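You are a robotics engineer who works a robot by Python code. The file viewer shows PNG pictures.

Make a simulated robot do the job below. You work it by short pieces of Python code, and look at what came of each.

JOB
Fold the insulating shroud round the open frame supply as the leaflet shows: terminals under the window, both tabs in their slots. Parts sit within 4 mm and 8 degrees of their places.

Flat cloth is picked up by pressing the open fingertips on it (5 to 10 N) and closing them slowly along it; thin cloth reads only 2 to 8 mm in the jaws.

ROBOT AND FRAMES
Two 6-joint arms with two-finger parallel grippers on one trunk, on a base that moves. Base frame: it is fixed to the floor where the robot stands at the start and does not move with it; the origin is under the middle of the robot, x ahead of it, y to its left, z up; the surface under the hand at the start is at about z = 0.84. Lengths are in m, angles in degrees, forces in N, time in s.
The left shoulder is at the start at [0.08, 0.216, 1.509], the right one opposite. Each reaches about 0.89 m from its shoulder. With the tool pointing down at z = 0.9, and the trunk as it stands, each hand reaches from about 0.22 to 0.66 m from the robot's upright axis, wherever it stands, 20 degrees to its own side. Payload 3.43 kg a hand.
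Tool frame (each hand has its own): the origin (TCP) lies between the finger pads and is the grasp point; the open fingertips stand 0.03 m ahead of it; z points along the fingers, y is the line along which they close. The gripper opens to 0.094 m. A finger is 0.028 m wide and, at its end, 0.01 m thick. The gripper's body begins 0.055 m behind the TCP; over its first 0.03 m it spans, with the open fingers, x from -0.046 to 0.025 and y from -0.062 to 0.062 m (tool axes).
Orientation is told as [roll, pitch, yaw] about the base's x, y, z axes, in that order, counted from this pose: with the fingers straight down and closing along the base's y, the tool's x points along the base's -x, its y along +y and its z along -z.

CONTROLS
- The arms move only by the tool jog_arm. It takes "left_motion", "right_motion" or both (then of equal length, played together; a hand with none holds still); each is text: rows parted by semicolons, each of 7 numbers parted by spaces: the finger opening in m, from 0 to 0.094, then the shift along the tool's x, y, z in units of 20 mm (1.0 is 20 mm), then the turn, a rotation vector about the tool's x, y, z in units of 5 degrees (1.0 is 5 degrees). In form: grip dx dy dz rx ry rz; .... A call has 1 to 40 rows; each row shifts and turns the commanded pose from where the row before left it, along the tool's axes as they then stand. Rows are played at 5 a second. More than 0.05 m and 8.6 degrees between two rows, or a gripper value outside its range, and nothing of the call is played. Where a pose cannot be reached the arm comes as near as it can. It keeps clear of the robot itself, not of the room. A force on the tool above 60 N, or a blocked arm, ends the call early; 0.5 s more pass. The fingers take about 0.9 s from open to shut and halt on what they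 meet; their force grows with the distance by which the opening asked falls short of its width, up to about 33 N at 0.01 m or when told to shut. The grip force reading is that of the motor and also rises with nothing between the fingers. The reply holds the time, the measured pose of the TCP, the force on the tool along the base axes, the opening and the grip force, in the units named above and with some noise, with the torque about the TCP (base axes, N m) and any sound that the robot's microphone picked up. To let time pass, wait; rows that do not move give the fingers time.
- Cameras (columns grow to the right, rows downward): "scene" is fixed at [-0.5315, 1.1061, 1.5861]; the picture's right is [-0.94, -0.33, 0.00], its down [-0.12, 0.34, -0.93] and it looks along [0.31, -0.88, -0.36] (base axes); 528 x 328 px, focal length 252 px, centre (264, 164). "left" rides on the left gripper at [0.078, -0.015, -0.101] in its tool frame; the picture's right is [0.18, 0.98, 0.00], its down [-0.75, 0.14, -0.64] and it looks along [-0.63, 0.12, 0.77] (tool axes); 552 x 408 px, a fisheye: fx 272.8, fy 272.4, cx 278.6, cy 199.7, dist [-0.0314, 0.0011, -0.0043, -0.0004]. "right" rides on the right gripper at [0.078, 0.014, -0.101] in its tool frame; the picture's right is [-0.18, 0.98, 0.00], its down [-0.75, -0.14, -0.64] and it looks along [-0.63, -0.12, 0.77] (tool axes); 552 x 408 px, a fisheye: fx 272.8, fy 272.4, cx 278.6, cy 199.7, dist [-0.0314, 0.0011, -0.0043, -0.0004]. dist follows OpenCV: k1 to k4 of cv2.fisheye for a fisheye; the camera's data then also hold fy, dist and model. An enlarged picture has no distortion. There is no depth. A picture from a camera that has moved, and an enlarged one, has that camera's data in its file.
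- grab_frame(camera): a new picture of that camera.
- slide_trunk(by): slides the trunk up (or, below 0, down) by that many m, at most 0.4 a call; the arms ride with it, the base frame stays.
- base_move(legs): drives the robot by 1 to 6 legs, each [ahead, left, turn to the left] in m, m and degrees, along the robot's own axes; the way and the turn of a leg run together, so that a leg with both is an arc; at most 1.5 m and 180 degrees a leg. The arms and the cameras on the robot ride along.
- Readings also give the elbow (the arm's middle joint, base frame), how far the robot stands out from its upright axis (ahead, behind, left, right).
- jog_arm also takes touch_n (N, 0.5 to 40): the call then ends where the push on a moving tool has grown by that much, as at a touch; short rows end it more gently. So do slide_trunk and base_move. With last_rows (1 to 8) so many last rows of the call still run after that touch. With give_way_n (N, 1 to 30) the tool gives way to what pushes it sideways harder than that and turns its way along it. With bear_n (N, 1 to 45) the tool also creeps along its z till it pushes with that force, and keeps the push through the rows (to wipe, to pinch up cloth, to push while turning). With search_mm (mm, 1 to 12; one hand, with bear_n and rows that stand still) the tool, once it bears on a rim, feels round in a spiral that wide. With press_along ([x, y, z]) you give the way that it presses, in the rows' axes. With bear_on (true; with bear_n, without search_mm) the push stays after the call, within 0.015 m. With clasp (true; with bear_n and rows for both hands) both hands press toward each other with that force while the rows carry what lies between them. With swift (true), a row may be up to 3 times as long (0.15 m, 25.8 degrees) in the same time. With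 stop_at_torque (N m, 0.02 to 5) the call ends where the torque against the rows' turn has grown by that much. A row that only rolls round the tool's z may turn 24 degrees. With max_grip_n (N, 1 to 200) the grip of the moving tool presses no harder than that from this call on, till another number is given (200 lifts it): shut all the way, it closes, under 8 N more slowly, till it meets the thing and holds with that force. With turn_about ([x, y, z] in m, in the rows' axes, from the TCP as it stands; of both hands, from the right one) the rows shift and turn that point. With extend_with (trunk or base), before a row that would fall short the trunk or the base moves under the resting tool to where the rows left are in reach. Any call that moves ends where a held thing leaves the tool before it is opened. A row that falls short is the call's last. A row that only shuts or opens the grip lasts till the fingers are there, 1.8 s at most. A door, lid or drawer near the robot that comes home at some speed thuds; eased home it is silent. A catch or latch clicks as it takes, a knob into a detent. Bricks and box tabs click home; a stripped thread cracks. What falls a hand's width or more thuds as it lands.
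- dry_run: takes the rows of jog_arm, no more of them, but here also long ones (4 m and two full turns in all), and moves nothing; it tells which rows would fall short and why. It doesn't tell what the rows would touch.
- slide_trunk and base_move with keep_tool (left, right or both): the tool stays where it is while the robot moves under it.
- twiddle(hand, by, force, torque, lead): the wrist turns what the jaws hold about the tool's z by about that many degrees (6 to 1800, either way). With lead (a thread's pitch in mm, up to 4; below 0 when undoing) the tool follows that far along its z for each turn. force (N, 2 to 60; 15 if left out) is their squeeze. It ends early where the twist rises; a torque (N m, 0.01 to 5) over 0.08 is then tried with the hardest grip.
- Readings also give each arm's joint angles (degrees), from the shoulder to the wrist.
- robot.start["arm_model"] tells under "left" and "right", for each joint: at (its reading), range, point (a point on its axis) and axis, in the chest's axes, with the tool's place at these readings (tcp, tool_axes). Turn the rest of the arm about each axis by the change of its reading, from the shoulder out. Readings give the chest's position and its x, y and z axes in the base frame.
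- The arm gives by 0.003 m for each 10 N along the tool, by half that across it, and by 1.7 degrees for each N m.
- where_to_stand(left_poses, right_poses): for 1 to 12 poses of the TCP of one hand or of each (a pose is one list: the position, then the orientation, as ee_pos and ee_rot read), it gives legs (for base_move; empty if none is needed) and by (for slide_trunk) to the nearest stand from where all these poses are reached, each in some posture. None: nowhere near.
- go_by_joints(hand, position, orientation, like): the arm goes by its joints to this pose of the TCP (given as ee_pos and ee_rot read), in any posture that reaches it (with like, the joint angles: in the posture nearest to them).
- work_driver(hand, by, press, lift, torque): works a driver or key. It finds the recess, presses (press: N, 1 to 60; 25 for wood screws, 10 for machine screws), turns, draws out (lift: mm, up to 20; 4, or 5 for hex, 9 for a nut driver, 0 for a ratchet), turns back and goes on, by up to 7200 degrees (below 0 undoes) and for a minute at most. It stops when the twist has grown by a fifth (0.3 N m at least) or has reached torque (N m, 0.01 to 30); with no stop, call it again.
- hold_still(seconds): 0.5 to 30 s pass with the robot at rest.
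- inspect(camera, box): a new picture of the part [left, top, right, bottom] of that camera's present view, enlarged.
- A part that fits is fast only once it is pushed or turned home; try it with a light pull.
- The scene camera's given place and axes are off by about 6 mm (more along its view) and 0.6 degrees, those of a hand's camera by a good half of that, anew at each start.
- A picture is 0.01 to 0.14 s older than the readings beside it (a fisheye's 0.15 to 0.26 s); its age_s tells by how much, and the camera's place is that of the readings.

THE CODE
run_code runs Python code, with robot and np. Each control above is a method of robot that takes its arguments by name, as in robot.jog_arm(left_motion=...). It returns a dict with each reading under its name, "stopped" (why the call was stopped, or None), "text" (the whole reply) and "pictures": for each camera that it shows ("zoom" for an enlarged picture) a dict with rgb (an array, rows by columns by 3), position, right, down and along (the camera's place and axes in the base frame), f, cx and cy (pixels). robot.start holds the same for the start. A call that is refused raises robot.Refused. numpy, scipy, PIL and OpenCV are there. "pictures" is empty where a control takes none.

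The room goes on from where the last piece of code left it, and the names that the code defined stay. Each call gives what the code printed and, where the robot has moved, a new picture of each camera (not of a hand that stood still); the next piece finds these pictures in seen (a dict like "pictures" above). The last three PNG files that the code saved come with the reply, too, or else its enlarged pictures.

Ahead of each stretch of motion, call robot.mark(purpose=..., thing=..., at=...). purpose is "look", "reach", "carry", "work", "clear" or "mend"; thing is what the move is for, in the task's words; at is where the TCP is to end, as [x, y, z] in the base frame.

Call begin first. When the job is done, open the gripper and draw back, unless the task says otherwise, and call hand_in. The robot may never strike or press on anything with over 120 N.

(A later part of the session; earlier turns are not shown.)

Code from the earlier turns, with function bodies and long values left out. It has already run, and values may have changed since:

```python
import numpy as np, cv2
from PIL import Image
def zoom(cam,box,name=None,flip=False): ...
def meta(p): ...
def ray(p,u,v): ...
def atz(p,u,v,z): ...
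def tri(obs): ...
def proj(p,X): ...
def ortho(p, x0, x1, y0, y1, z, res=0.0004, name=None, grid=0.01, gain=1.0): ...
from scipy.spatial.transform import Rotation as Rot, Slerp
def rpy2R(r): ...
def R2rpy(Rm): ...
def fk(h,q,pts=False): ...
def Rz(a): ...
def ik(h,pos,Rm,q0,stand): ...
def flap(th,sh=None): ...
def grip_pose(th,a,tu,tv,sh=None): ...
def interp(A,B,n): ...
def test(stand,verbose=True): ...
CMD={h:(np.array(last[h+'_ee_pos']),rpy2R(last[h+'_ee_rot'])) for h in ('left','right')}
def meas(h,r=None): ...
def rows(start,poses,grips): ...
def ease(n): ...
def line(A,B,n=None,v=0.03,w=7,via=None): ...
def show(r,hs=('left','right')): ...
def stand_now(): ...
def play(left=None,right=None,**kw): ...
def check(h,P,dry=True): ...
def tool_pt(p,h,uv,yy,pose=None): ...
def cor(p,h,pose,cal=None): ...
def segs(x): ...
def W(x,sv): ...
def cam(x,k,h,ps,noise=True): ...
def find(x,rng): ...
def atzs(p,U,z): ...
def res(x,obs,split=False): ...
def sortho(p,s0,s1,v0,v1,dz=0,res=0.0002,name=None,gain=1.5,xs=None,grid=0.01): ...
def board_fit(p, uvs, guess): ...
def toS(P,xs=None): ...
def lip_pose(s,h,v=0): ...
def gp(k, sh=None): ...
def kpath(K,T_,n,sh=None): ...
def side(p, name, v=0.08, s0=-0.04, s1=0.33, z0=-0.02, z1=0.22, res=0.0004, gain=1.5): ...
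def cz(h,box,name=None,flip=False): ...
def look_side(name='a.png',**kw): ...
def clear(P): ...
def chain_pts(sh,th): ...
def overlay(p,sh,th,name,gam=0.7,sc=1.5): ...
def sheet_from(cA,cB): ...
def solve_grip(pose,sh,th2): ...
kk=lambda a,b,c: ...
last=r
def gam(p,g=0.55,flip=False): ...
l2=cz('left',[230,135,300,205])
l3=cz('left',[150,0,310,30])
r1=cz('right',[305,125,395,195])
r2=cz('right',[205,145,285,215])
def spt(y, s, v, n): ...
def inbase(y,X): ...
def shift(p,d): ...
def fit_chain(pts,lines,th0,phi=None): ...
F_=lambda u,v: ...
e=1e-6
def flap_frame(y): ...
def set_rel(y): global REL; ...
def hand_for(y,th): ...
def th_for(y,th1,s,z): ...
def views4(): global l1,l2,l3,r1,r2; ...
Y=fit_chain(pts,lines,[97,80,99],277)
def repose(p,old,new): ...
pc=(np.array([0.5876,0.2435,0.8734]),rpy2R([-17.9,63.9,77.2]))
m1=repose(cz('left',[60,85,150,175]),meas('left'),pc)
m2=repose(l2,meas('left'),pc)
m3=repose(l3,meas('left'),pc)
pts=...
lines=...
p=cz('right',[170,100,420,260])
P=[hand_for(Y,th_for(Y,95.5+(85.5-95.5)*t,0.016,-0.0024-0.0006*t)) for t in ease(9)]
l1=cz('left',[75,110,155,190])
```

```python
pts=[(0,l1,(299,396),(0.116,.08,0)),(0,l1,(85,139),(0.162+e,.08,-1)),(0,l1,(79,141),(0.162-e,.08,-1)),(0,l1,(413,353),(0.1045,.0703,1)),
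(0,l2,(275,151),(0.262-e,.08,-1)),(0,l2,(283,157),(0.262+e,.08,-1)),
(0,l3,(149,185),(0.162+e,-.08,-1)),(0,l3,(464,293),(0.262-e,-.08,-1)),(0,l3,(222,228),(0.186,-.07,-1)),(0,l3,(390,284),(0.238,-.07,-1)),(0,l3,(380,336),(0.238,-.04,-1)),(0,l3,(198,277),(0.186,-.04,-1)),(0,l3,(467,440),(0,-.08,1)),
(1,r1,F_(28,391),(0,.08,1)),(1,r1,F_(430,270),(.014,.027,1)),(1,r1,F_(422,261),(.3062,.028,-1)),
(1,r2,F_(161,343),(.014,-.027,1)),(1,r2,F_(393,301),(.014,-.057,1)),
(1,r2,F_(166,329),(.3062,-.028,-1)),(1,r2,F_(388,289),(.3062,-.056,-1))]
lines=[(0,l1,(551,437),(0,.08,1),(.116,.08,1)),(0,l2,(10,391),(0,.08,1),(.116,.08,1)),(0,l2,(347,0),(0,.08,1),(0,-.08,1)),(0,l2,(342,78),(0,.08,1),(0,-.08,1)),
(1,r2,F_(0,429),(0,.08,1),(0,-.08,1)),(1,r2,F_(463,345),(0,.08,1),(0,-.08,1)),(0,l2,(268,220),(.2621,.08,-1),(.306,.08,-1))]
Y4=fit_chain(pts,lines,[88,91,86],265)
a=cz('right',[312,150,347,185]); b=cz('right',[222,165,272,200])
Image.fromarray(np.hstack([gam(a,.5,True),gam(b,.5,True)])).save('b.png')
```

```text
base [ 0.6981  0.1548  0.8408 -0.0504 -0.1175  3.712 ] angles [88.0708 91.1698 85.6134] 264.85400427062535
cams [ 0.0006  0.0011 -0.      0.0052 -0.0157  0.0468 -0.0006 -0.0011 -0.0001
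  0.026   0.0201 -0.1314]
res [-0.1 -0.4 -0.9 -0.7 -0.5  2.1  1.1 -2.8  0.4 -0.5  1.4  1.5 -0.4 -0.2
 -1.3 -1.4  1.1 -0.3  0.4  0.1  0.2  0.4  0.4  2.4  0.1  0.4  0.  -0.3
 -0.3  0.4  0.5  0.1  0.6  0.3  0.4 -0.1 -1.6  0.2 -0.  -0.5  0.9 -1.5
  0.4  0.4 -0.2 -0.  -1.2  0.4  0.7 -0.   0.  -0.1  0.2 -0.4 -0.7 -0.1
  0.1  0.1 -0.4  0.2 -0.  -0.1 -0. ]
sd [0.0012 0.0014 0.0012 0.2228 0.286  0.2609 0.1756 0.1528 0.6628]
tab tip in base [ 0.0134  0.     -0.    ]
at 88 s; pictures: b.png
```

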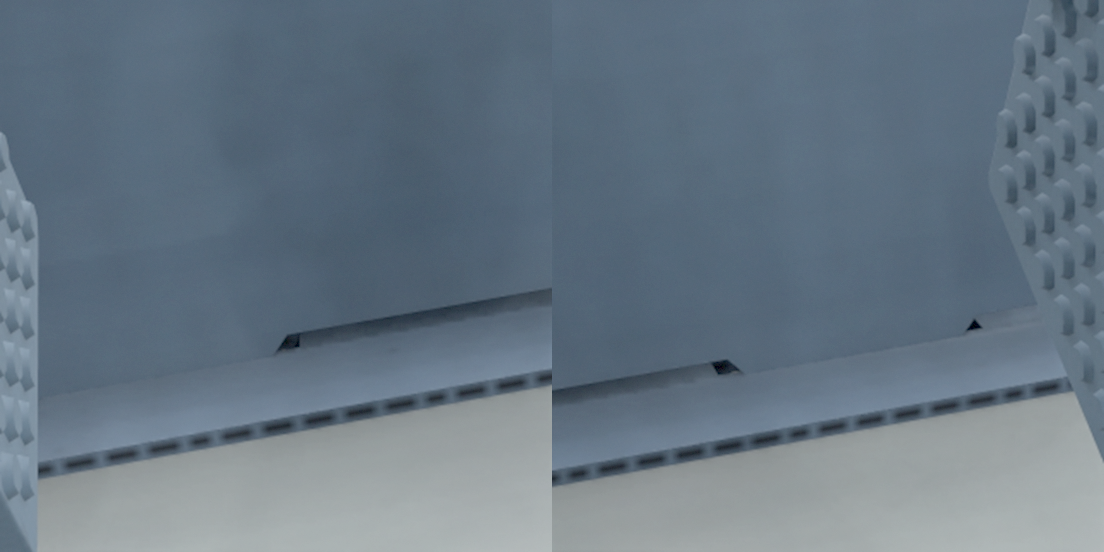

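```python
h=hand_for(Y4,Y4[6:9]); print('pred-meas',(h[0]-meas('left')[0])*1000,np.degrees(Rot.from_matrix(h[1]@meas('left')[1].T).as_rotvec()))
o,Rf=flap_frame(Y4); C0=CMD['left']; dload=C0[0]-meas('left')[0]
def rock(a,dz):
    D=Rot.from_rotvec(np.radians(a)*Rf[:,1]).as_matrix(); return (o+D@(C0[0]-dload-o)+dload+[0,0,dz],D@C0[1])
P=[rock(5.5*t,-0.001*min(1,3*t)) for t in ease(5)]; clear(P); print(P[-1][0]-C0[0])
robot.mark(purpose='mend',thing='tabs',at=hand_for(Y4,[90,90,90])[0].tolist())
if check('left',P):
    r=play(left=P+[P[-1]]*2,gl=0.0,touch_n=10)
views4(); look_side('a.png',s0=-0.02,s1=0.14,z0=-0.02,z1=0.08,res=0.0002);
```

```text
pred-meas [-1.3554  0.3295  0.2297] [0.0265 0.2844 0.4442]
body, camera over table [(0.01, 0.155), (0.007, 0.153), (0.005, 0.152), (0.004, 0.151), (0.003, 0.151)]
[ 0.0032  0.0002 -0.0016]
left 5 min [ -53.    8.   78.  -62.  -58. -100.] max [-52.  10.  79. -61. -55. -95.] end [-52.   8.  79. -61. -55. -95.] err 0.0 step 1.3
every row is in reach
t 89.4 stopped None
left [0.5967, 0.245, 0.8743] [23.4, 63.4, 114.6] F [-1.1, -1.7, 7.7] M [0.03, 0.14, -0.09] w 0.0007 33.3 q [-52.7, 8.1, 0.0, 80.3, -61.1, -55.0, -95.0]
left_mean force [-1.77, -1.56, 7.67]
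right_mean force [-0.14, -0.3, -0.34]
left joints allow a turn about the tool's z of [70.0, -260.0]
left meas-cmd mm [-1.8  1.1  3.3] deg [-0.39  0.22 -0.1 ]
right meas-cmd mm [-0.2  2.4 -2. ] deg [0.16 0.21 0.2 ]
at 89 s; pictures: scene, left, b.png, c.png, a.png
```

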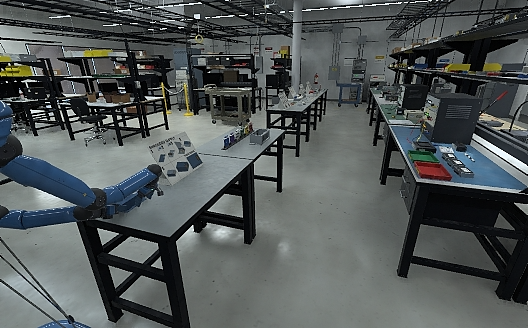

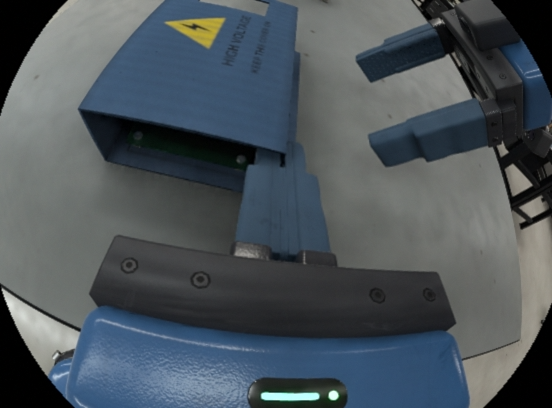

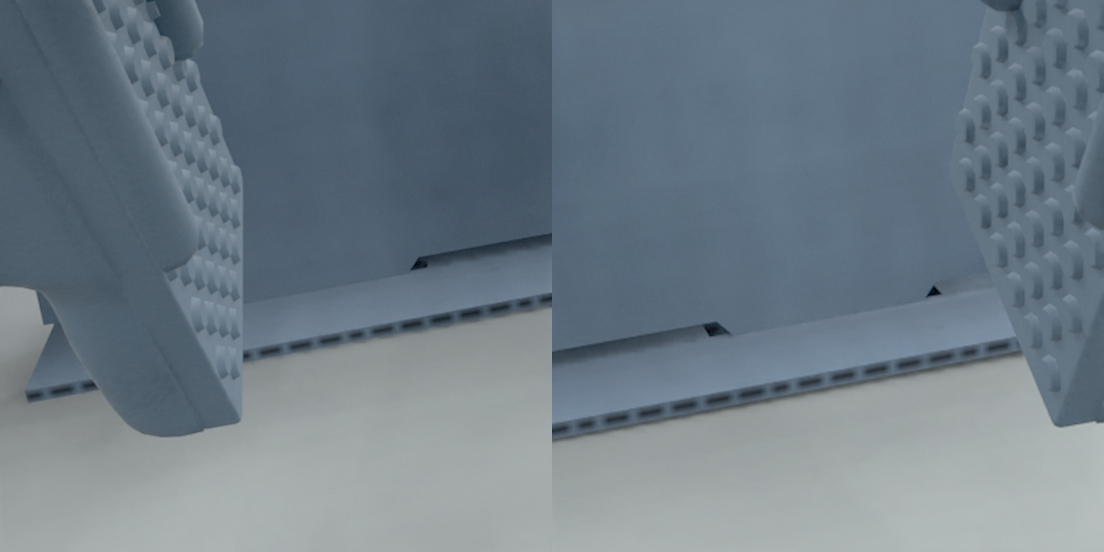

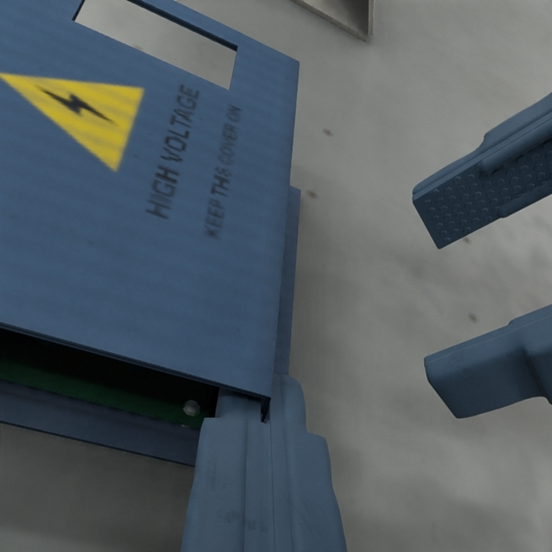

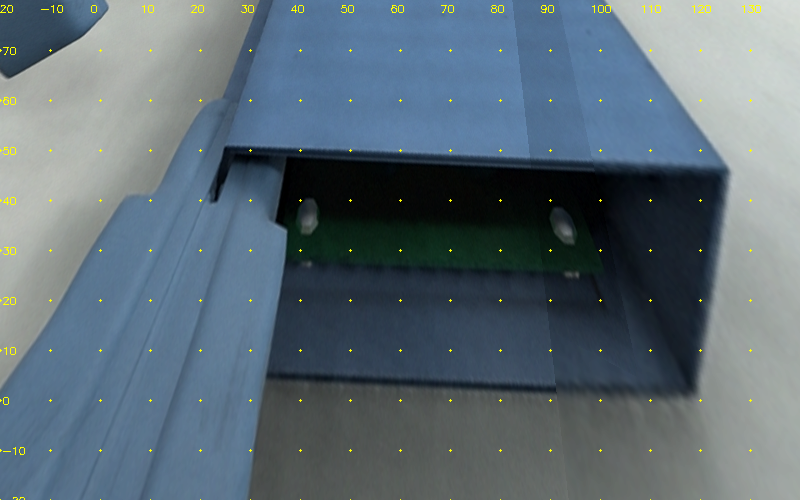

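```python
M=hand_for(Y4,th_for(Y4,88.5,0.0145,-0.001)); T=hand_for(Y4,th_for(Y4,90,0.0163,0.0012))
P=line(CMD['left'],T,n=7,via=[2*M[0]-(CMD['left'][0]+T[0])/2]); print(np.array([p[0] for p in P]))
P=interp(CMD['left'],M,4)+interp(M,T,3)
r=play(left=P+[P[-1]]*2,gl=0.0)
views4()
l1=cz('left',[75,110,155,190]); Image.fromarray(np.hstack([gam(l1),gam(l2)])).save('a.png')
```

```text
[[0.5977 0.2439 0.8715]
 [0.5958 0.2441 0.8727]
 [0.5938 0.2442 0.8742]
 [0.5924 0.2443 0.8756]
 [0.5921 0.2443 0.8766]
 [0.5924 0.2442 0.8771]
 [0.5926 0.2442 0.8772]]
t 91.3 stopped None
left [0.5916, 0.2448, 0.8787] [-0.9, 64.7, 93.2] F [0.3, 0.6, 0.8] M [0.11, 0.17, -0.03] w 0.0007 32.9 q [-54.3, 11.2, 0.0, 77.4, -61.7, -61.5, -103.5]
left_mean force [-0.41, 0.29, -0.5]
right_mean force [0.11, -0.12, -0.02]
left joints allow a turn about the tool's z of [60.0, -270.0]
heard click, click
left meas-cmd mm [-1.   0.6  1.5] deg [0.24 0.25 0.15]
right meas-cmd mm [ 0.4  1.2 -3.5] deg [0.25 0.21 0.25]
at 91 s; pictures: scene, left, b.png, c.png, a.png
```

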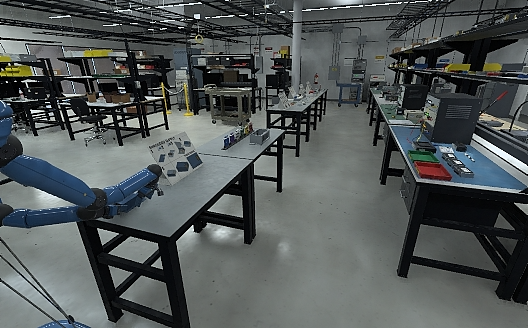

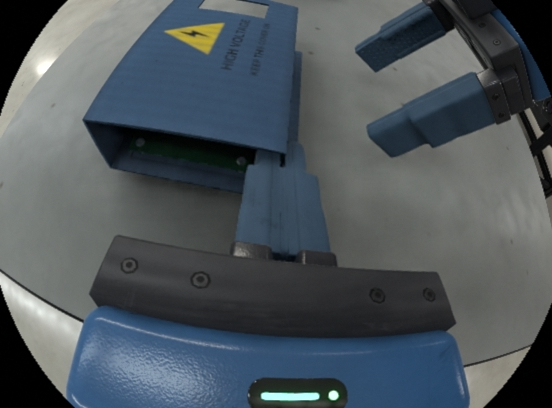

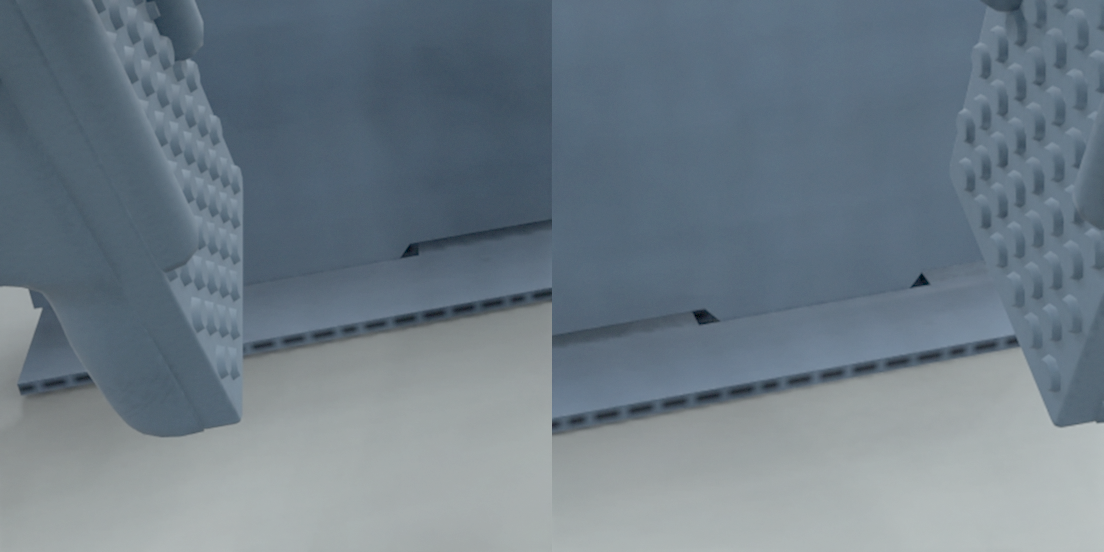

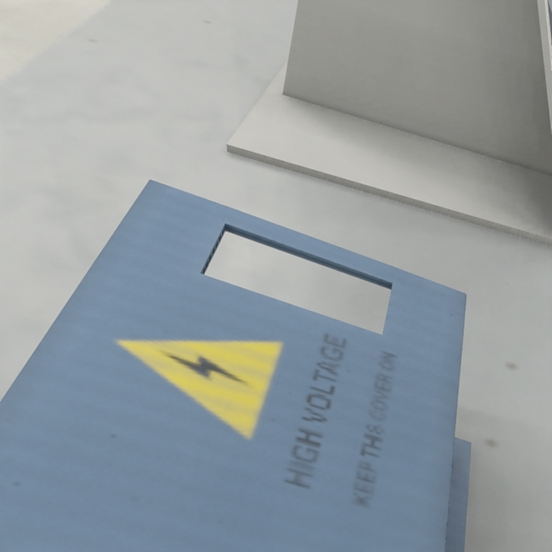

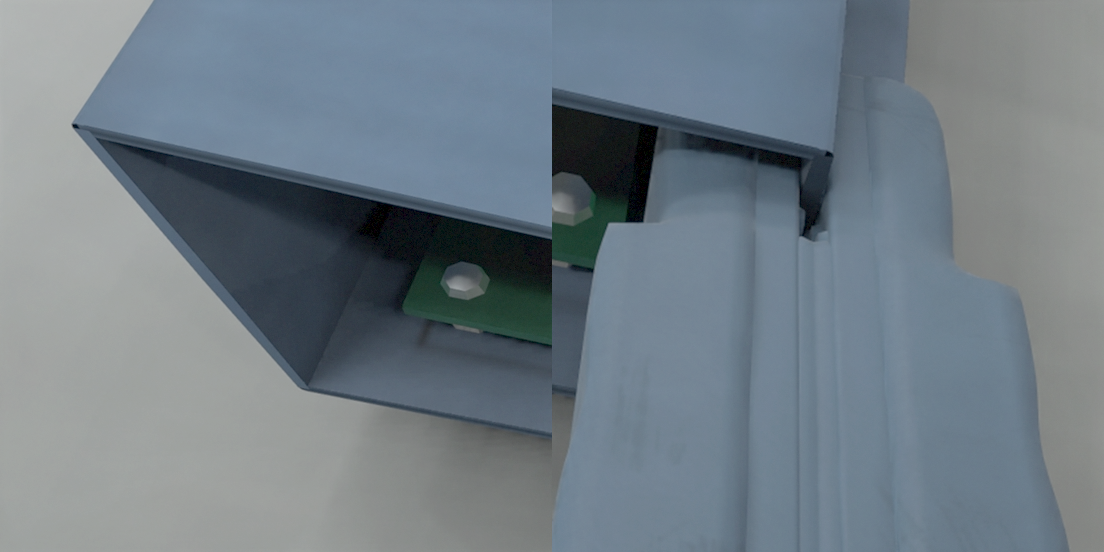

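```python
pts=[(0,l1,(305,388),(0.116,.08,0)),(0,l1,(77,123),(0.162+e,.08,-1)),(0,l1,(71,125),(0.162-e,.08,-1)),(0,l1,(421,346),(0.1045,.0703,1)),
(0,l2,(274,151),(0.262-e,.08,-1)),(0,l2,(282,157),(0.262+e,.08,-1)),
(0,l3,(151,179),(0.162+e,-.08,-1)),(0,l3,(466,293),(0.262-e,-.08,-1)),(0,l3,(225,223),(0.186,-.07,-1)),(0,l3,(393,283),(0.238,-.07,-1)),(0,l3,(383,335),(0.238,-.04,-1)),(0,l3,(200,272),(0.186,-.04,-1)),(0,l3,(471,442),(0,-.08,1)),
(1,r1,F_(18,383),(0,.08,1)),(1,r1,F_(418,255),(.014,.027,1)),(1,r1,F_(410,243),(.3062,.028,-1)),
(1,r2,F_(147,325),(.014,-.027,1)),(1,r2,F_(378,284),(.014,-.057,1)),
(1,r2,F_(151,309),(.3062,-.028,-1)),(1,r2,F_(372,270),(.3062,-.056,-1))]
lines=[(0,l1,(551,431),(0,.08,1),(.116,.08,1)),(0,l2,(10,387),(0,.08,1),(.116,.08,1)),(0,l2,(358,0),(0,.08,1),(0,-.08,1)),(0,l2,(353,80),(0,.08,1),(0,-.08,1)),
(1,r2,F_(0,419),(0,.08,1),(0,-.08,1)),(1,r2,F_(460,336),(0,.08,1),(0,-.08,1)),(0,l2,(268,220),(.2621,.08,-1),(.306,.08,-1))]
Y5=fit_chain(pts,lines,[86,93,86],270)
look_side('a.png',s0=-0.02,s1=0.14,z0=-0.02,z1=0.08,res=0.0002)
a=cz('right',[312,150,347,185]); b=cz('right',[222,165,272,200])
Image.fromarray(np.hstack([gam(a,.5,True),gam(b,.5,True)])).save('b.png')
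p=cz('right',[170,100,420,260]); Image.fromarray(gam(p,0.6,True)).save('c.png')
```

```text
base [ 0.6996  0.1561  0.8528  0.2328 -5.793   3.9688] angles [85.7098 93.4704 84.3387] 263.51882843739827
cams [ 0.0004  0.001  -0.0003 -0.0569  0.0689  0.0479 -0.0004 -0.001  -0.0007
  0.1039  0.1483 -0.142 ]
res [-0.1 -0.2 -0.5 -0.9 -0.1  2.2  0.5 -2.4  0.5 -0.9  1.4  1.1  0.2 -1.1
 -0.6 -0.7  0.5  0.2 -0.2  0.  -1.   0.   0.5  2.2  0.8  0.3  0.2 -0.2
 -0.6  0.4  0.4 -0.1  0.6 -0.1  0.2 -0.4 -1.4  0.2  0.2 -0.4  1.  -0.4
  0.2  0.4  0.3  0.2 -1.3  0.2  0.6 -0.2 -0.2  0.2  0.2 -0.2 -0.6 -0.4
  0.3  0.5 -0.5  3.2  0.1 -2.9 -0.2]
sd [0.0012 0.0014 0.0013 0.2261 0.2946 0.2576 0.1753 0.1482 0.6052]
tab tip in base [0.0142 0.     0.0001]
at 91 s; pictures: a.png, b.png, c.png
```

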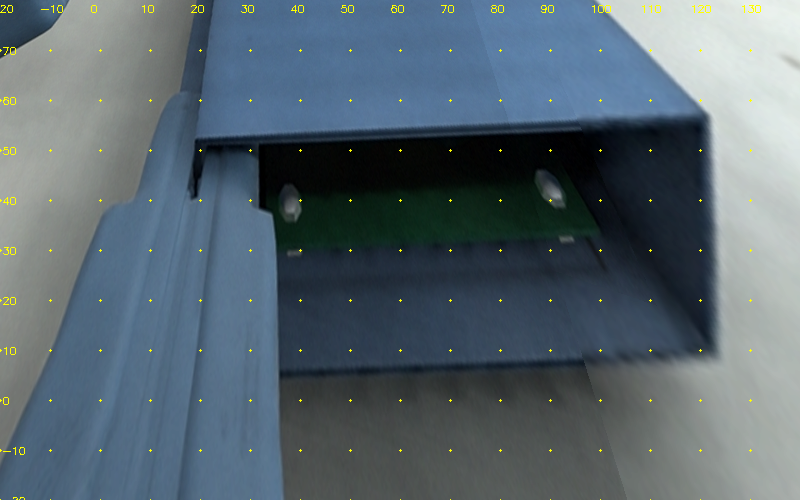

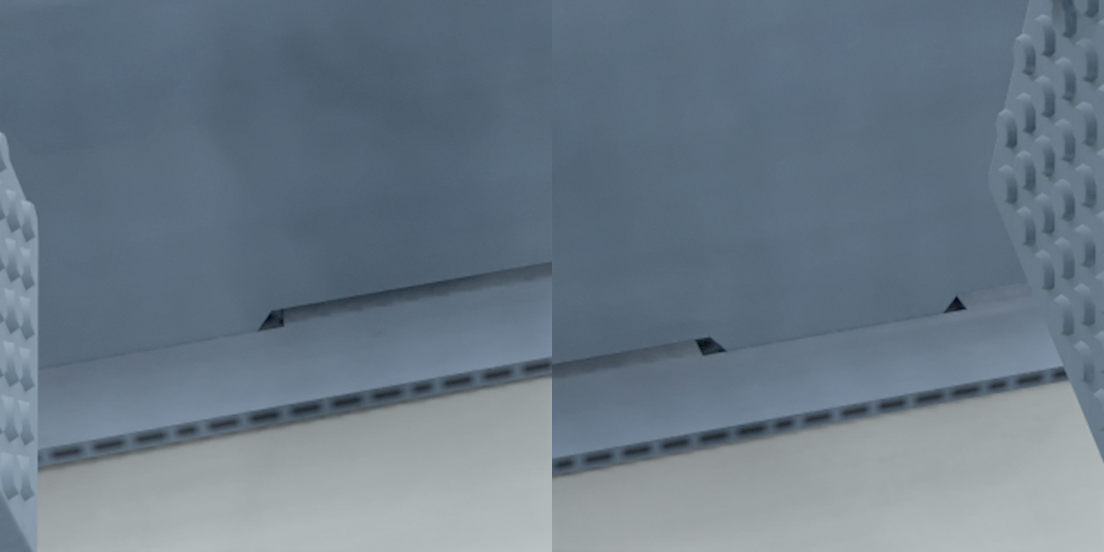

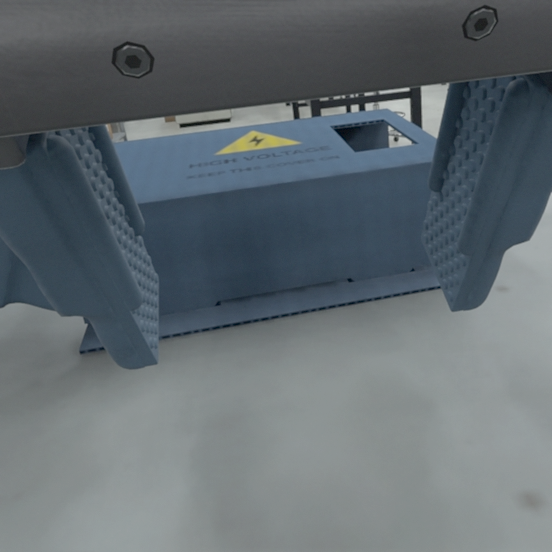

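```python
robot.mark(purpose='work',thing='tabs',at=(CMD['left'][0]-[0,0,0.002]).tolist())
C0=CMD['left']; P=[(C0[0]+[0,0,-0.006*t],C0[1]) for t in ease(5)]
r=play(left=P+[P[-1]]*3,gl=0.0,touch_n=20)
views4()
l1=cz('left',[75,110,155,190]); Image.fromarray(np.hstack([gam(l1),gam(l2)])).save('a.png')
```

```text
t 93.1 stopped None
left [0.5915, 0.2445, 0.8759] [-0.4, 64.9, 93.8] F [1.9, 0.1, 6.3] M [0.06, 0.18, -0.04] w 0.0007 33.2 q [-54.3, 11.3, 0.0, 76.6, -62.3, -61.2, -102.5]
left_mean force [2.29, 0.86, 7.15]
right_mean force [-0.19, 0.38, -0.25]
left joints allow a turn about the tool's z of [70.0, -270.0]
left meas-cmd mm [-1.1  0.3  4.7] deg [0.02 0.45 0.3 ]
right meas-cmd mm [ 0.1  1.7 -2.4] deg [0.16 0.21 0.2 ]
at 93 s; pictures: scene, b.png, c.png, a.png
```

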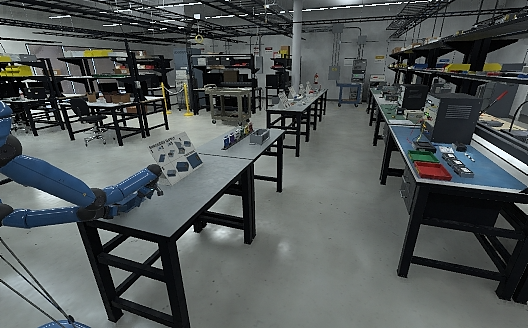

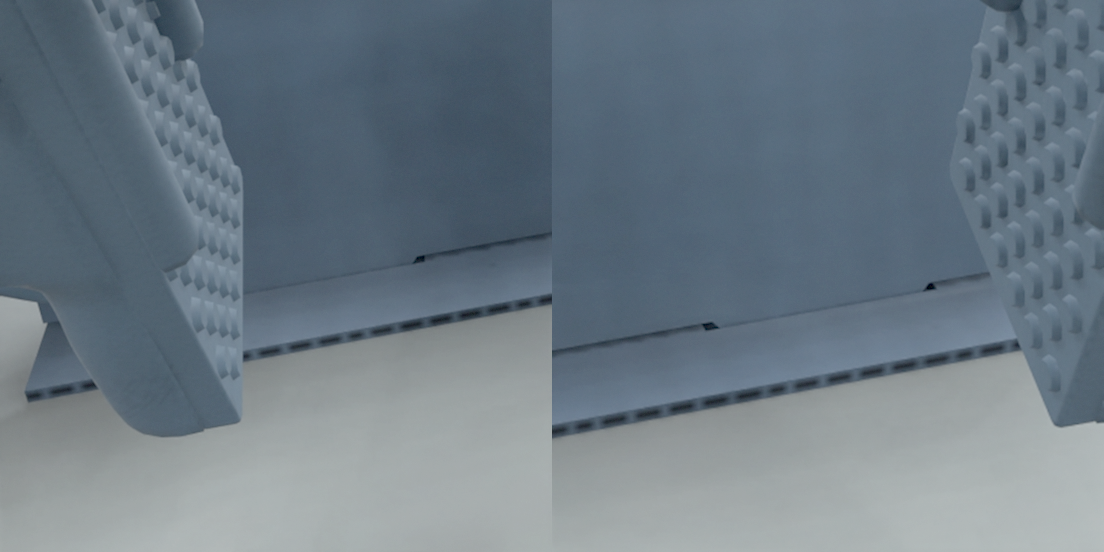

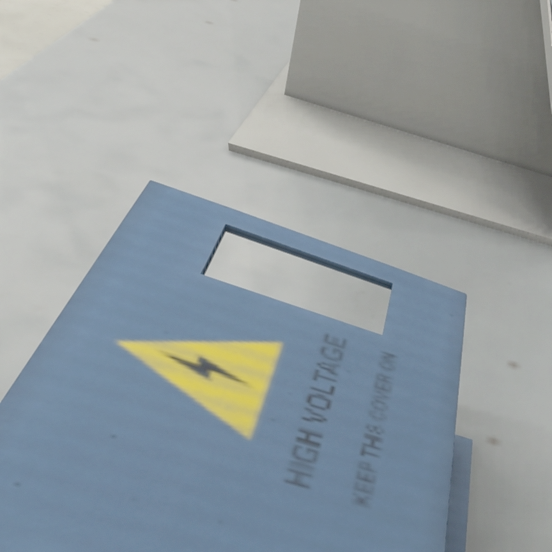

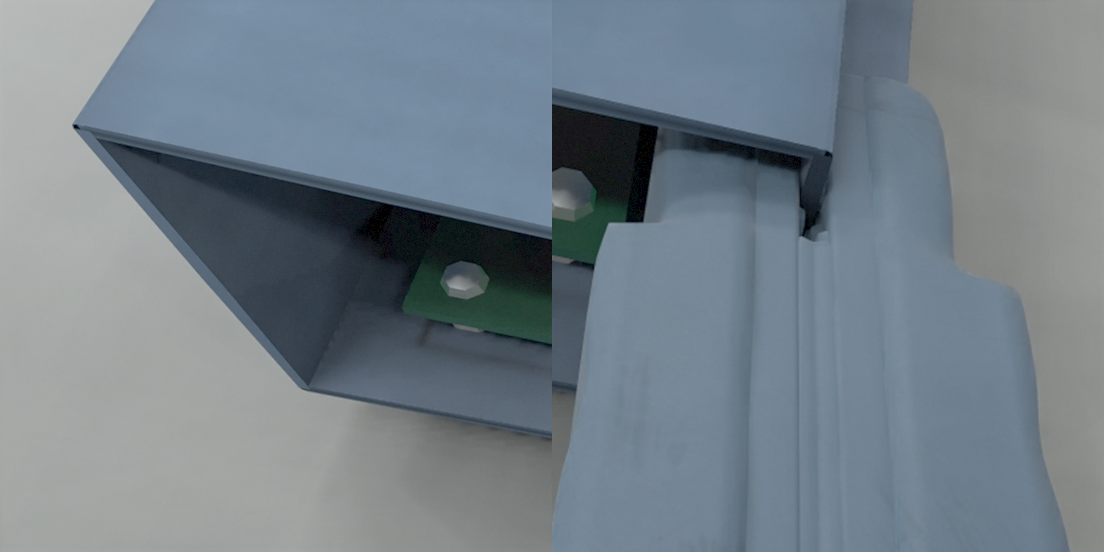

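```python
Y6=Y5.copy(); Y6[6]+=0.6
def posed(y,tilt,zh1):
    w=y.copy(); ne=spt(y,0,0,0); w[3]=0; w[4]=tilt; d=ne-spt(w,0,0,0); w[:2]+=d[:2]; w[2]=zh1; return w
o,Rf=flap_frame(Y5); pm=(np.array([0.5916,0.2448,0.8787]),rpy2R([-0.9,64.7,93.2])); REL=(Rf.T@(pm[0]-o),Rf.T@pm[1])
adj=lambda T,dz=0:(T[0]+[0.001,-0.0005,-0.0015+dz],T[1])
FLAT=adj(hand_for(posed(Y6,0,0.8406),Y6[6:9])); PULL=adj(hand_for(posed(Y6,2.6,0.8408),Y6[6:9]))
print(FLAT[0],PULL[0],CMD['left'][0])
P=interp(CMD['left'],(FLAT[0]+[0,0,0.0005],FLAT[1]),4)+interp(FLAT,PULL,3); clear(P)
if check('left',P):
    r=play(left=P+[P[-1]]*3,gl=0.0)
views4(); look_side('a.png',s0=-0.02,s1=0.14,z0=-0.02,z1=0.08,res=0.0002)
p=cz('right',[170,100,420,260]); Image.fromarray(gam(p,0.6,True)).save('c.png')
```

```text
[0.5959 0.2447 0.8737] [0.5975 0.2448 0.8784] [0.5926 0.2442 0.8712]
body, camera over table [(0.014, 0.156), (0.013, 0.157), (0.012, 0.157), (0.012, 0.157), (0.012, 0.158), (0.013, 0.159), (0.013, 0.16)]
left 7 min [ -54.    9.   76.  -62.  -61. -102.] max [-53.  11.  80. -61. -57. -98.] end [-53.   9.  80. -61. -57. -98.] err 0.1 step 1.2
every row is in reach
t 95.2 stopped None
left [0.5974, 0.2452, 0.8794] [17.4, 63.8, 109.5] F [0.2, -1.0, -0.1] M [-0.13, 0.04, -0.09] w 0.0007 33.0 q [-53.0, 8.3, 0.0, 81.1, -60.4, -57.2, -98.3]
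left_mean force [-0.41, -1.21, 0.15]
right_mean force [0.17, -0.07, 0.21]
left joints allow a turn about the tool's z of [70.0, -270.0]
left meas-cmd mm [-0.1  0.4  1. ] deg [ 0.07  0.18 -0.21]
right meas-cmd mm [-0.9  0.8 -2.5] deg [0.25 0.21 0.25]
at 95 s; pictures: scene, left, b.png, a.png, c.png
```

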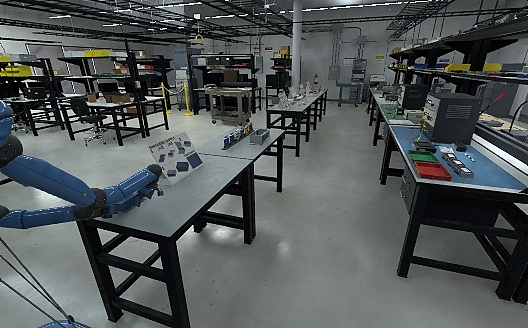

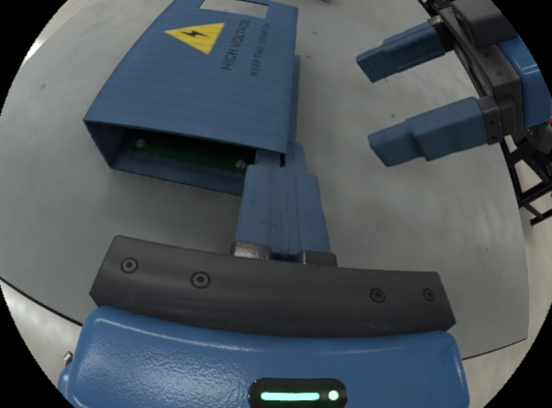

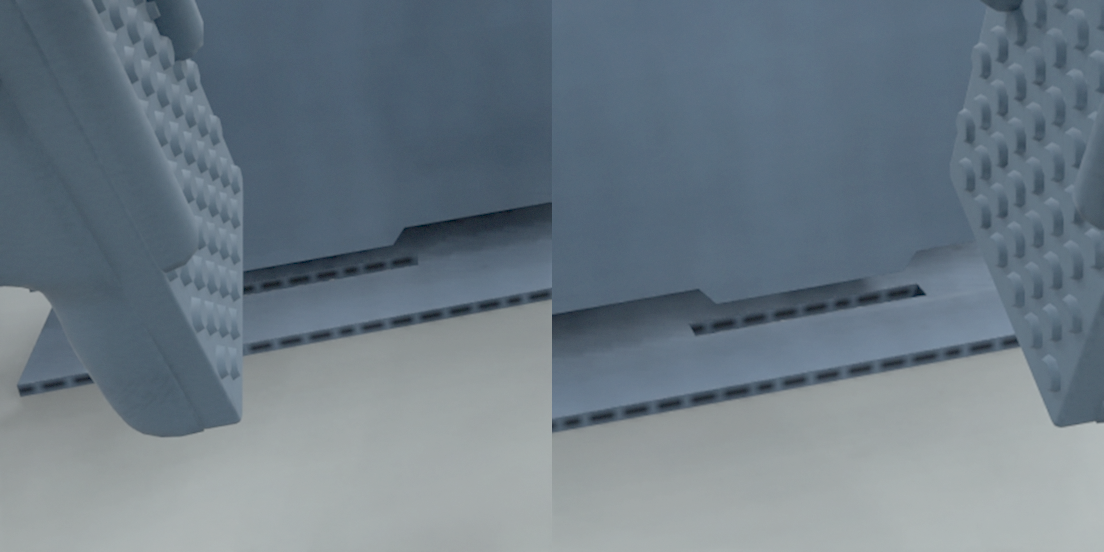

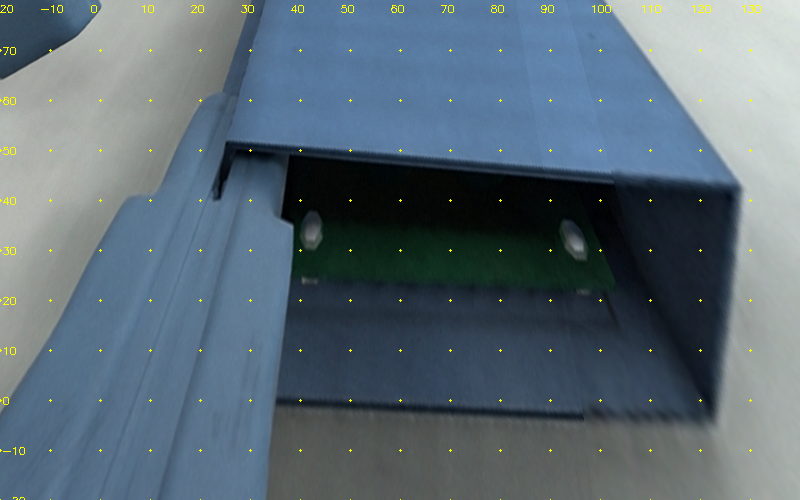

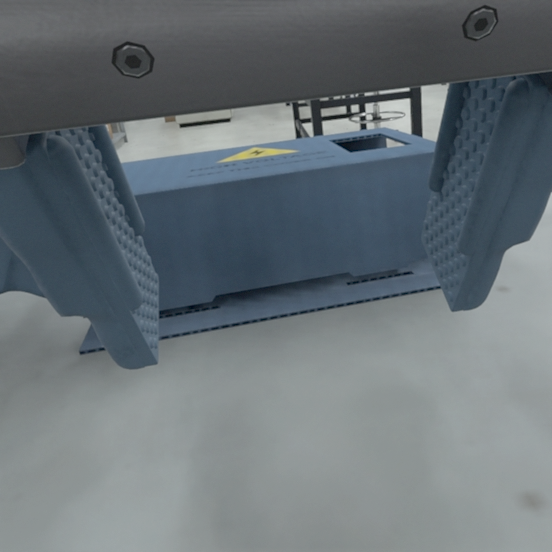

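```python
def weigh(n=6):
    global last
    Fs=[];Ms=[]
    for i in range(n):
        r=robot.hold_still(seconds=0.5); last=r; Fs.append(r['left_mean force']); Ms.append(r['left_moment'])
        if 'heard' in r: print('heard',r['heard'])
    print(np.array(Fs).T,'\n',np.array(Ms).T); print('F',np.mean(Fs,0),'M',np.mean(Ms,0),'t',r['t']); return np.mean(Fs,0),np.mean(Ms,0)
Fm,Mm=weigh(5)
views4()
l1=cz('left',[75,110,155,190]); Image.fromarray(np.hstack([gam(l1),gam(l2)])).save('a.png')
```

```text
[[ 0.01 -0.07 -0.23 -0.32 -0.33]
 [-0.92 -0.46  0.71  0.5   0.28]
 [-0.08  0.19 -0.34  0.18  0.18]] 
 [[-0.13 -0.12 -0.15 -0.12 -0.13]
 [ 0.07  0.06  0.04  0.05  0.01]
 [-0.04 -0.06 -0.03 -0.1  -0.06]]
F [-0.188  0.022  0.026] M [-0.13   0.046 -0.058] t 97.8
at 98 s; pictures: scene, b.png, c.png, a.png
```

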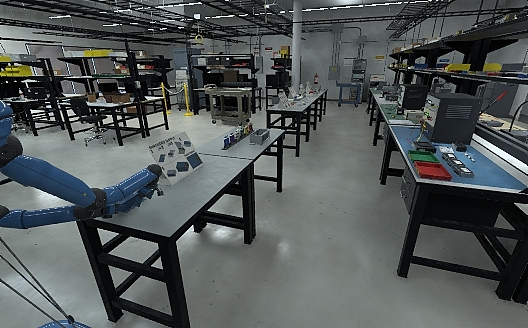

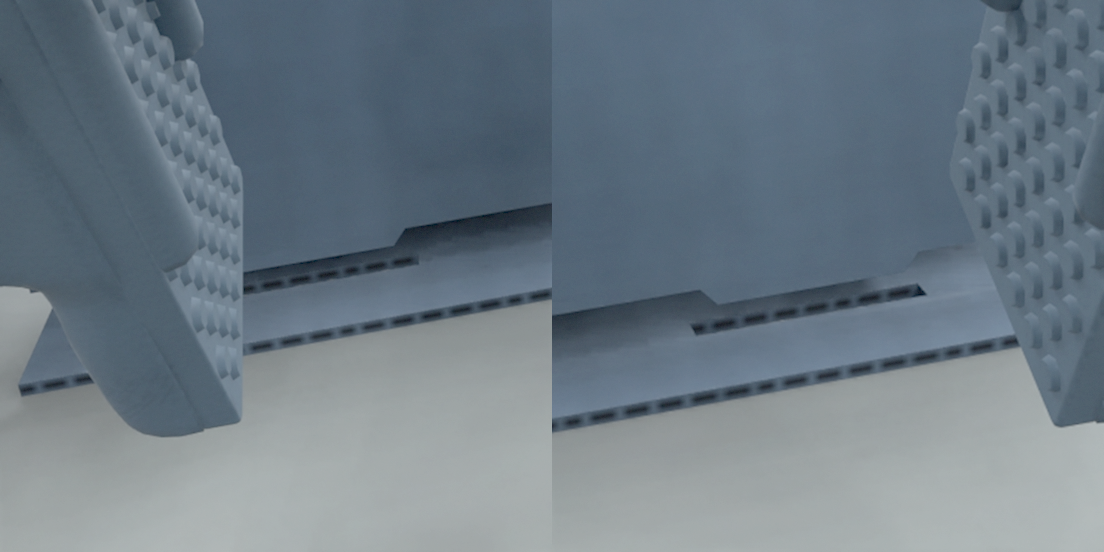

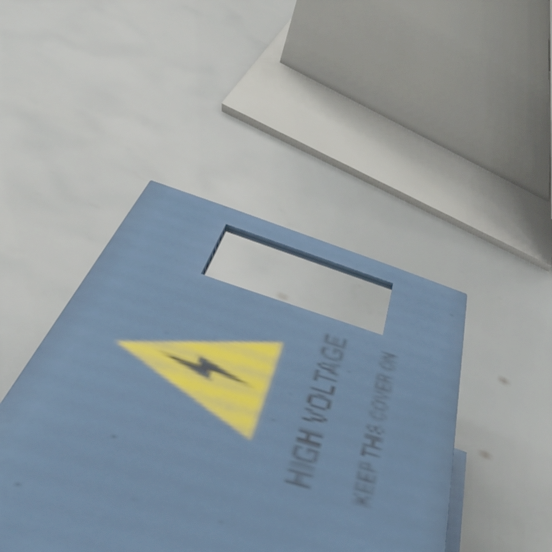

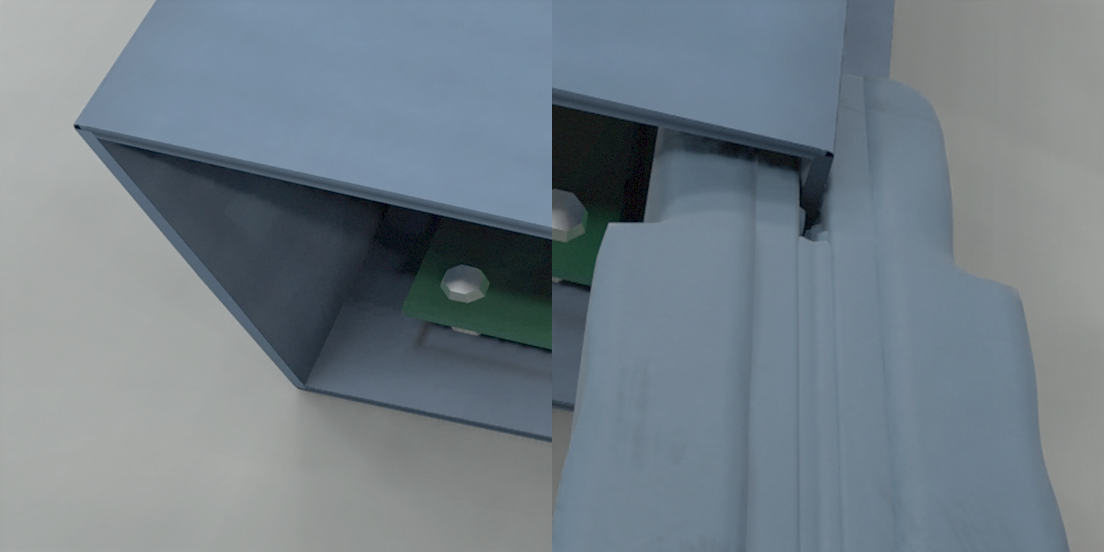

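```python
def fit_std(h1,h2t,h2w,oc,h3t,h3f,L3,nc,s1,t1,s2a,s2b,t2a,t2b,be1,be2,lipa,lipb,ne1,ne2,th0,phi):
    pts=[(0,l1,h1,(0.116,.08,0)),(0,l1,h2t,(0.162+e,.08,-1)),(0,l1,h2w,(0.162-e,.08,-1)),(0,l1,oc,(0.1045,.0703,1)),(0,l2,h3t,(0.262-e,.08,-1)),(0,l2,h3f,(0.262+e,.08,-1))]
    pts+=[(0,l3,uv,X) for uv,X in zip(L3,[(0.162+e,-.08,-1),(0.262-e,-.08,-1),(0.186,-.07,-1),(0.238,-.07,-1),(0.238,-.04,-1),(0.186,-.04,-1),(0,-.08,1)])]
    pts+=[(1,r1,F_(*nc),(0,.08,1)),(1,r1,F_(*s1),(.014,.027,1)),(1,r1,F_(*t1),(.3062,.028,-1)),(1,r2,F_(*s2a),(.014,-.027,1)),(1,r2,F_(*s2b),(.014,-.057,1)),(1,r2,F_(*t2a),(.3062,-.028,-1)),(1,r2,F_(*t2b),(.3062,-.056,-1))]
    B_=((0,.08,1),(.116,.08,1)); N_=((0,.08,1),(0,-.08,1))
    lines=[(0,l1,be1,*B_),(0,l2,be2,*B_),(0,l2,lipa,*N_),(0,l2,lipb,*N_),(1,r2,F_(*ne1),*N_),(1,r2,F_(*ne2),*N_),(0,l2,(268,220),(.2621,.08,-1),(.306,.08,-1))]
    return fit_chain(pts,lines,th0,phi)
Y7=fit_std((303,388),(78,124),(73,127),(418,350),(275,151),(283,157),[(151,180),(467,294),(225,224),(393,284),(383,335),(200,272),(467,452)],(19,383),(420,264),(405,228),(144,336),(375,294),(149,290),(367,251),(551,437),(10,404),(342,0),(337,78),(0,418),(460,336),[84,93,84],261)
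o,Rf=flap_frame(Y7); REL=(Rf.T@(CMD['left'][0]-o),Rf.T@CMD['left'][1])
Y7f=Y7.copy(); Y7f[3]+=0.2
th=th_for(Y7f,89,0.0155,0.003); print(th)
P=[hand_for(Y7f,Y7[6:9]+(th-Y7[6:9])*t) for t in ease(6)]; clear(P)
robot.mark(purpose='mend',thing='tabs',at=hand_for(Y7f,[90,89.5,90])[0].tolist())
if check('left',P):
    r=play(left=P+[P[-1]]*2,gl=0.0,touch_n=6)
views4()
l1=cz('left',[75,110,155,190]); Image.fromarray(np.hstack([gam(l1),gam(l2)])).save('a.png')
```

```text
base [ 0.7001  0.156   0.8403  0.0211 -0.0626  3.654 ] angles [84.1131 92.7999 83.9492] 260.86207766116604
cams [ 0.0008  0.0006 -0.0001  0.0198 -0.0557  0.0782 -0.0008 -0.0006  0.0001
  0.0091  0.0251 -0.0895]
res [-1.1  0.1 -0.3 -0.4 -0.8  1.7  1.3 -4.   0.1 -0.6  1.1  1.4  0.8 -0.8
 -2.1 -1.6  0.9  0.1 -0.1 -0.7 -0.8  0.9  0.9  3.7 -0.6  0.5 -0.1 -0.4
  0.3  0.4 -0.1  0.3  0.3  0.1  0.3 -0.5 -0.2  0.3 -0.6 -0.3  0.  -1.
 -0.5 -0.2 -0.2  0.4 -0.5  0.5  0.4 -0.1  0.1 -0.2  0.3 -0.5 -0.4  0.
  0.   0.1 -0.3  0.1  0.  -0.  -0. ]
sd [0.0013 0.0014 0.0012 0.2217 0.2867 0.2613 0.1871 0.1666 0.7054]
tab tip in base [ 0.0135 -0.      0.0042]
[89.     88.429  90.8415]
body, camera over table [(0.014, 0.161), (0.016, 0.161), (0.017, 0.162), (0.019, 0.162), (0.02, 0.163), (0.021, 0.163)]
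left 6 min [ -54.    8.   78.  -62.  -61. -103.] max [-53.  11.  81. -60. -57. -98.] end [ -54.   11.   78.  -62.  -61. -103.] err 0.1 step 1.3
every row is in reach
t 99.5 stopped None
left [0.5956, 0.2455, 0.8786] [0.1, 64.9, 93.9] F [0.4, 0.4, -0.3] M [-0.15, 0.06, -0.05] w 0.0007 32.5 q [-54.0, 10.4, 0.0, 78.4, -61.7, -61.0, -103.5]
left_mean force [0.41, 0.53, -0.42]
right_mean force [0.19, -0.05, -0.06]
left joints allow a turn about the tool's z of [60.0, -270.0]
left meas-cmd mm [0.4 1.  0.6] deg [-0.13  0.03 -0.18]
right meas-cmd mm [-0.9  1.  -2.5] deg [0.16 0.21 0.2 ]
at 100 s; pictures: scene, left, b.png, c.png, a.png
```

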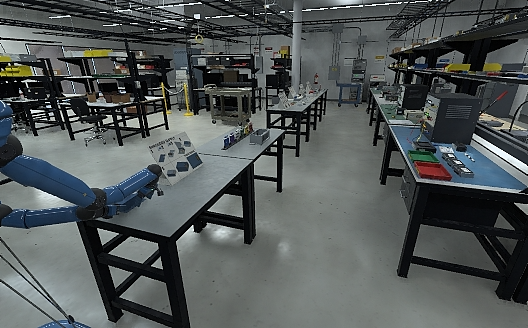

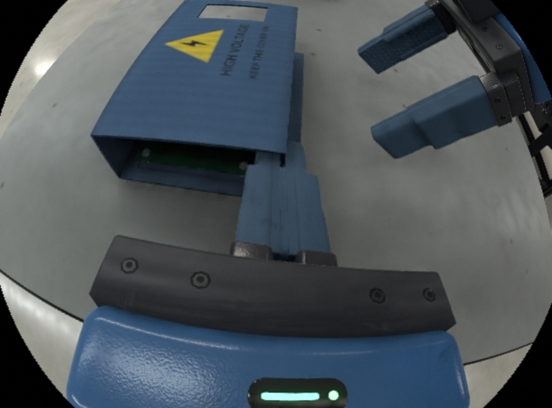

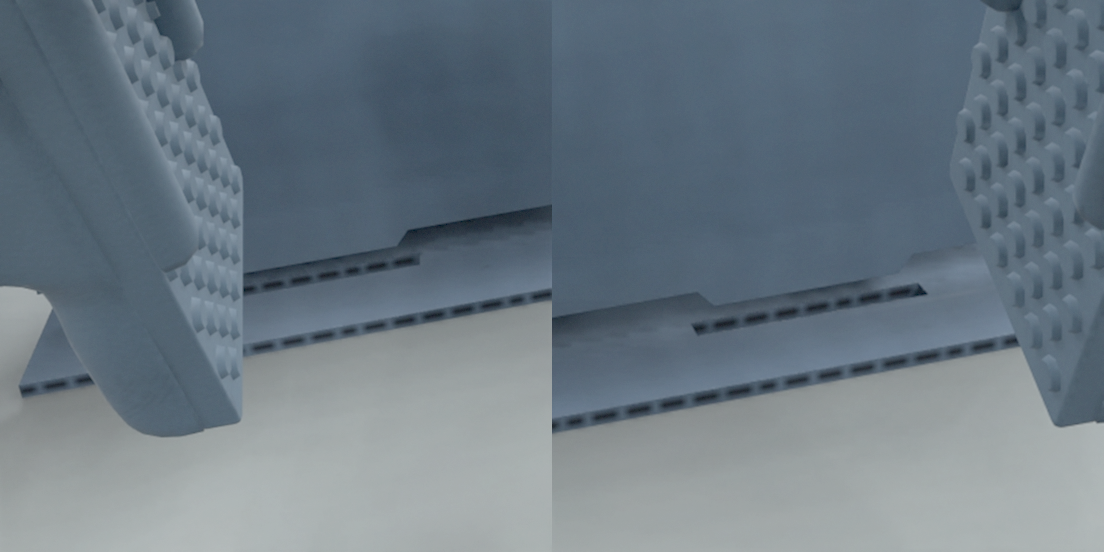

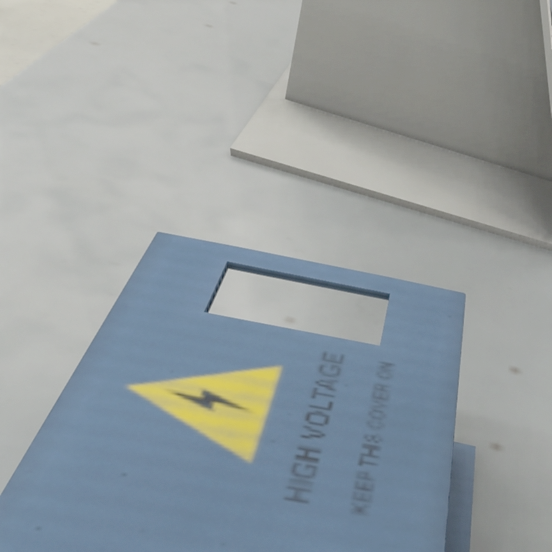

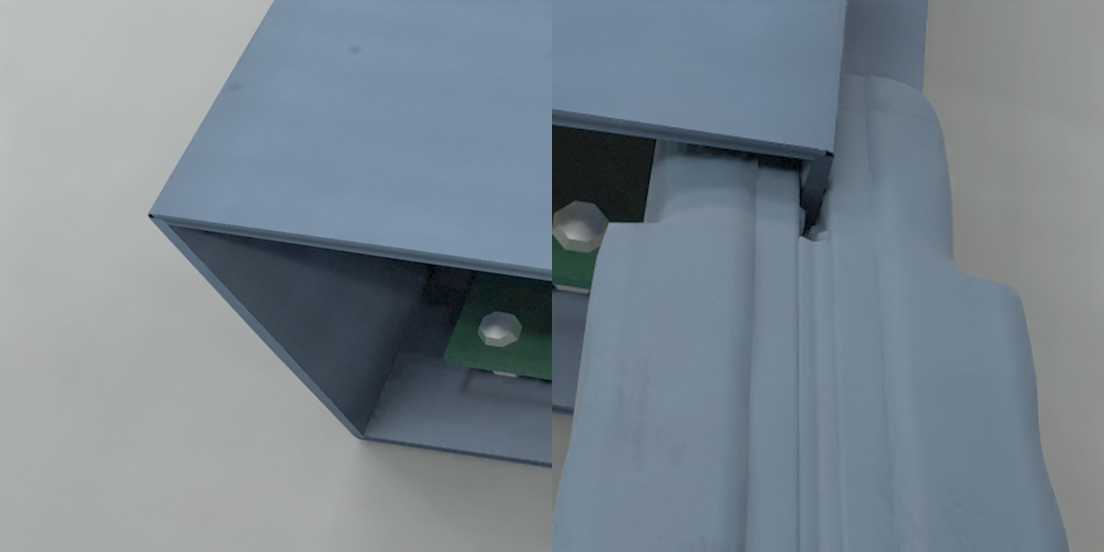

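```python
Y8=fit_std((361,437),(153,214),(148,216),(463,393),(275,151),(283,157),[(158,232),(465,294),(226,262),(390,294),(380,345),(204,311),(476,446)],(20,384),(421,264),(408,230),(146,335),(376,293),(146,293),(362,254),(551,463),(10,407),(377,0),(371,92),(0,419),(460,336),[89,88,91],268)
o,d=ray(shift(l1,Y8[9:15]),444,356); ob=inbase(Y8,o); db=inbase(Y8,o+d)-ob; print('board corner',ob+db*(0.0068-ob[2])/db[2])
```

```text
base [0.7005 0.1563 0.8404 0.1063 0.0135 3.935 ] angles [88.3286 89.2923 91.2992] 268.92008335874146
cams [ 0.0002  0.0007 -0.0003  0.0298 -0.063   0.0199 -0.0002 -0.0007  0.0003
  0.0257  0.0268 -0.1025]
res [-0.   0.7 -1.3 -0.7 -0.4  1.9  1.2 -2.2 -0.2 -1.   1.7  1.1  0.8 -1.
 -1.3 -2.4  2.  -0.3  0.1  0.1 -0.2  1.7 -0.1  2.6 -0.5  0.2  0.1 -0.3
  0.1  0.3 -0.2  0.2  0.3 -0.2  0.1 -0.7 -0.5  0.2 -0.2 -0.5 -0.2 -0.5
  0.6  0.1  0.2  0.7 -0.5  0.1  0.5 -0.2  0.1 -0.2  0.1 -0.1 -0.5  0.2
  0.1  0.1 -0.3  0.1  0.1  0.   0.3]
sd [0.0012 0.0014 0.0013 0.2225 0.2882 0.2604 0.1894 0.1716 0.6177]
tab tip in base [ 0.0166 -0.      0.0026]
board corner [0.1055 0.069  0.0068]
at 100 s; pictures: none, as the robot has not moved
```

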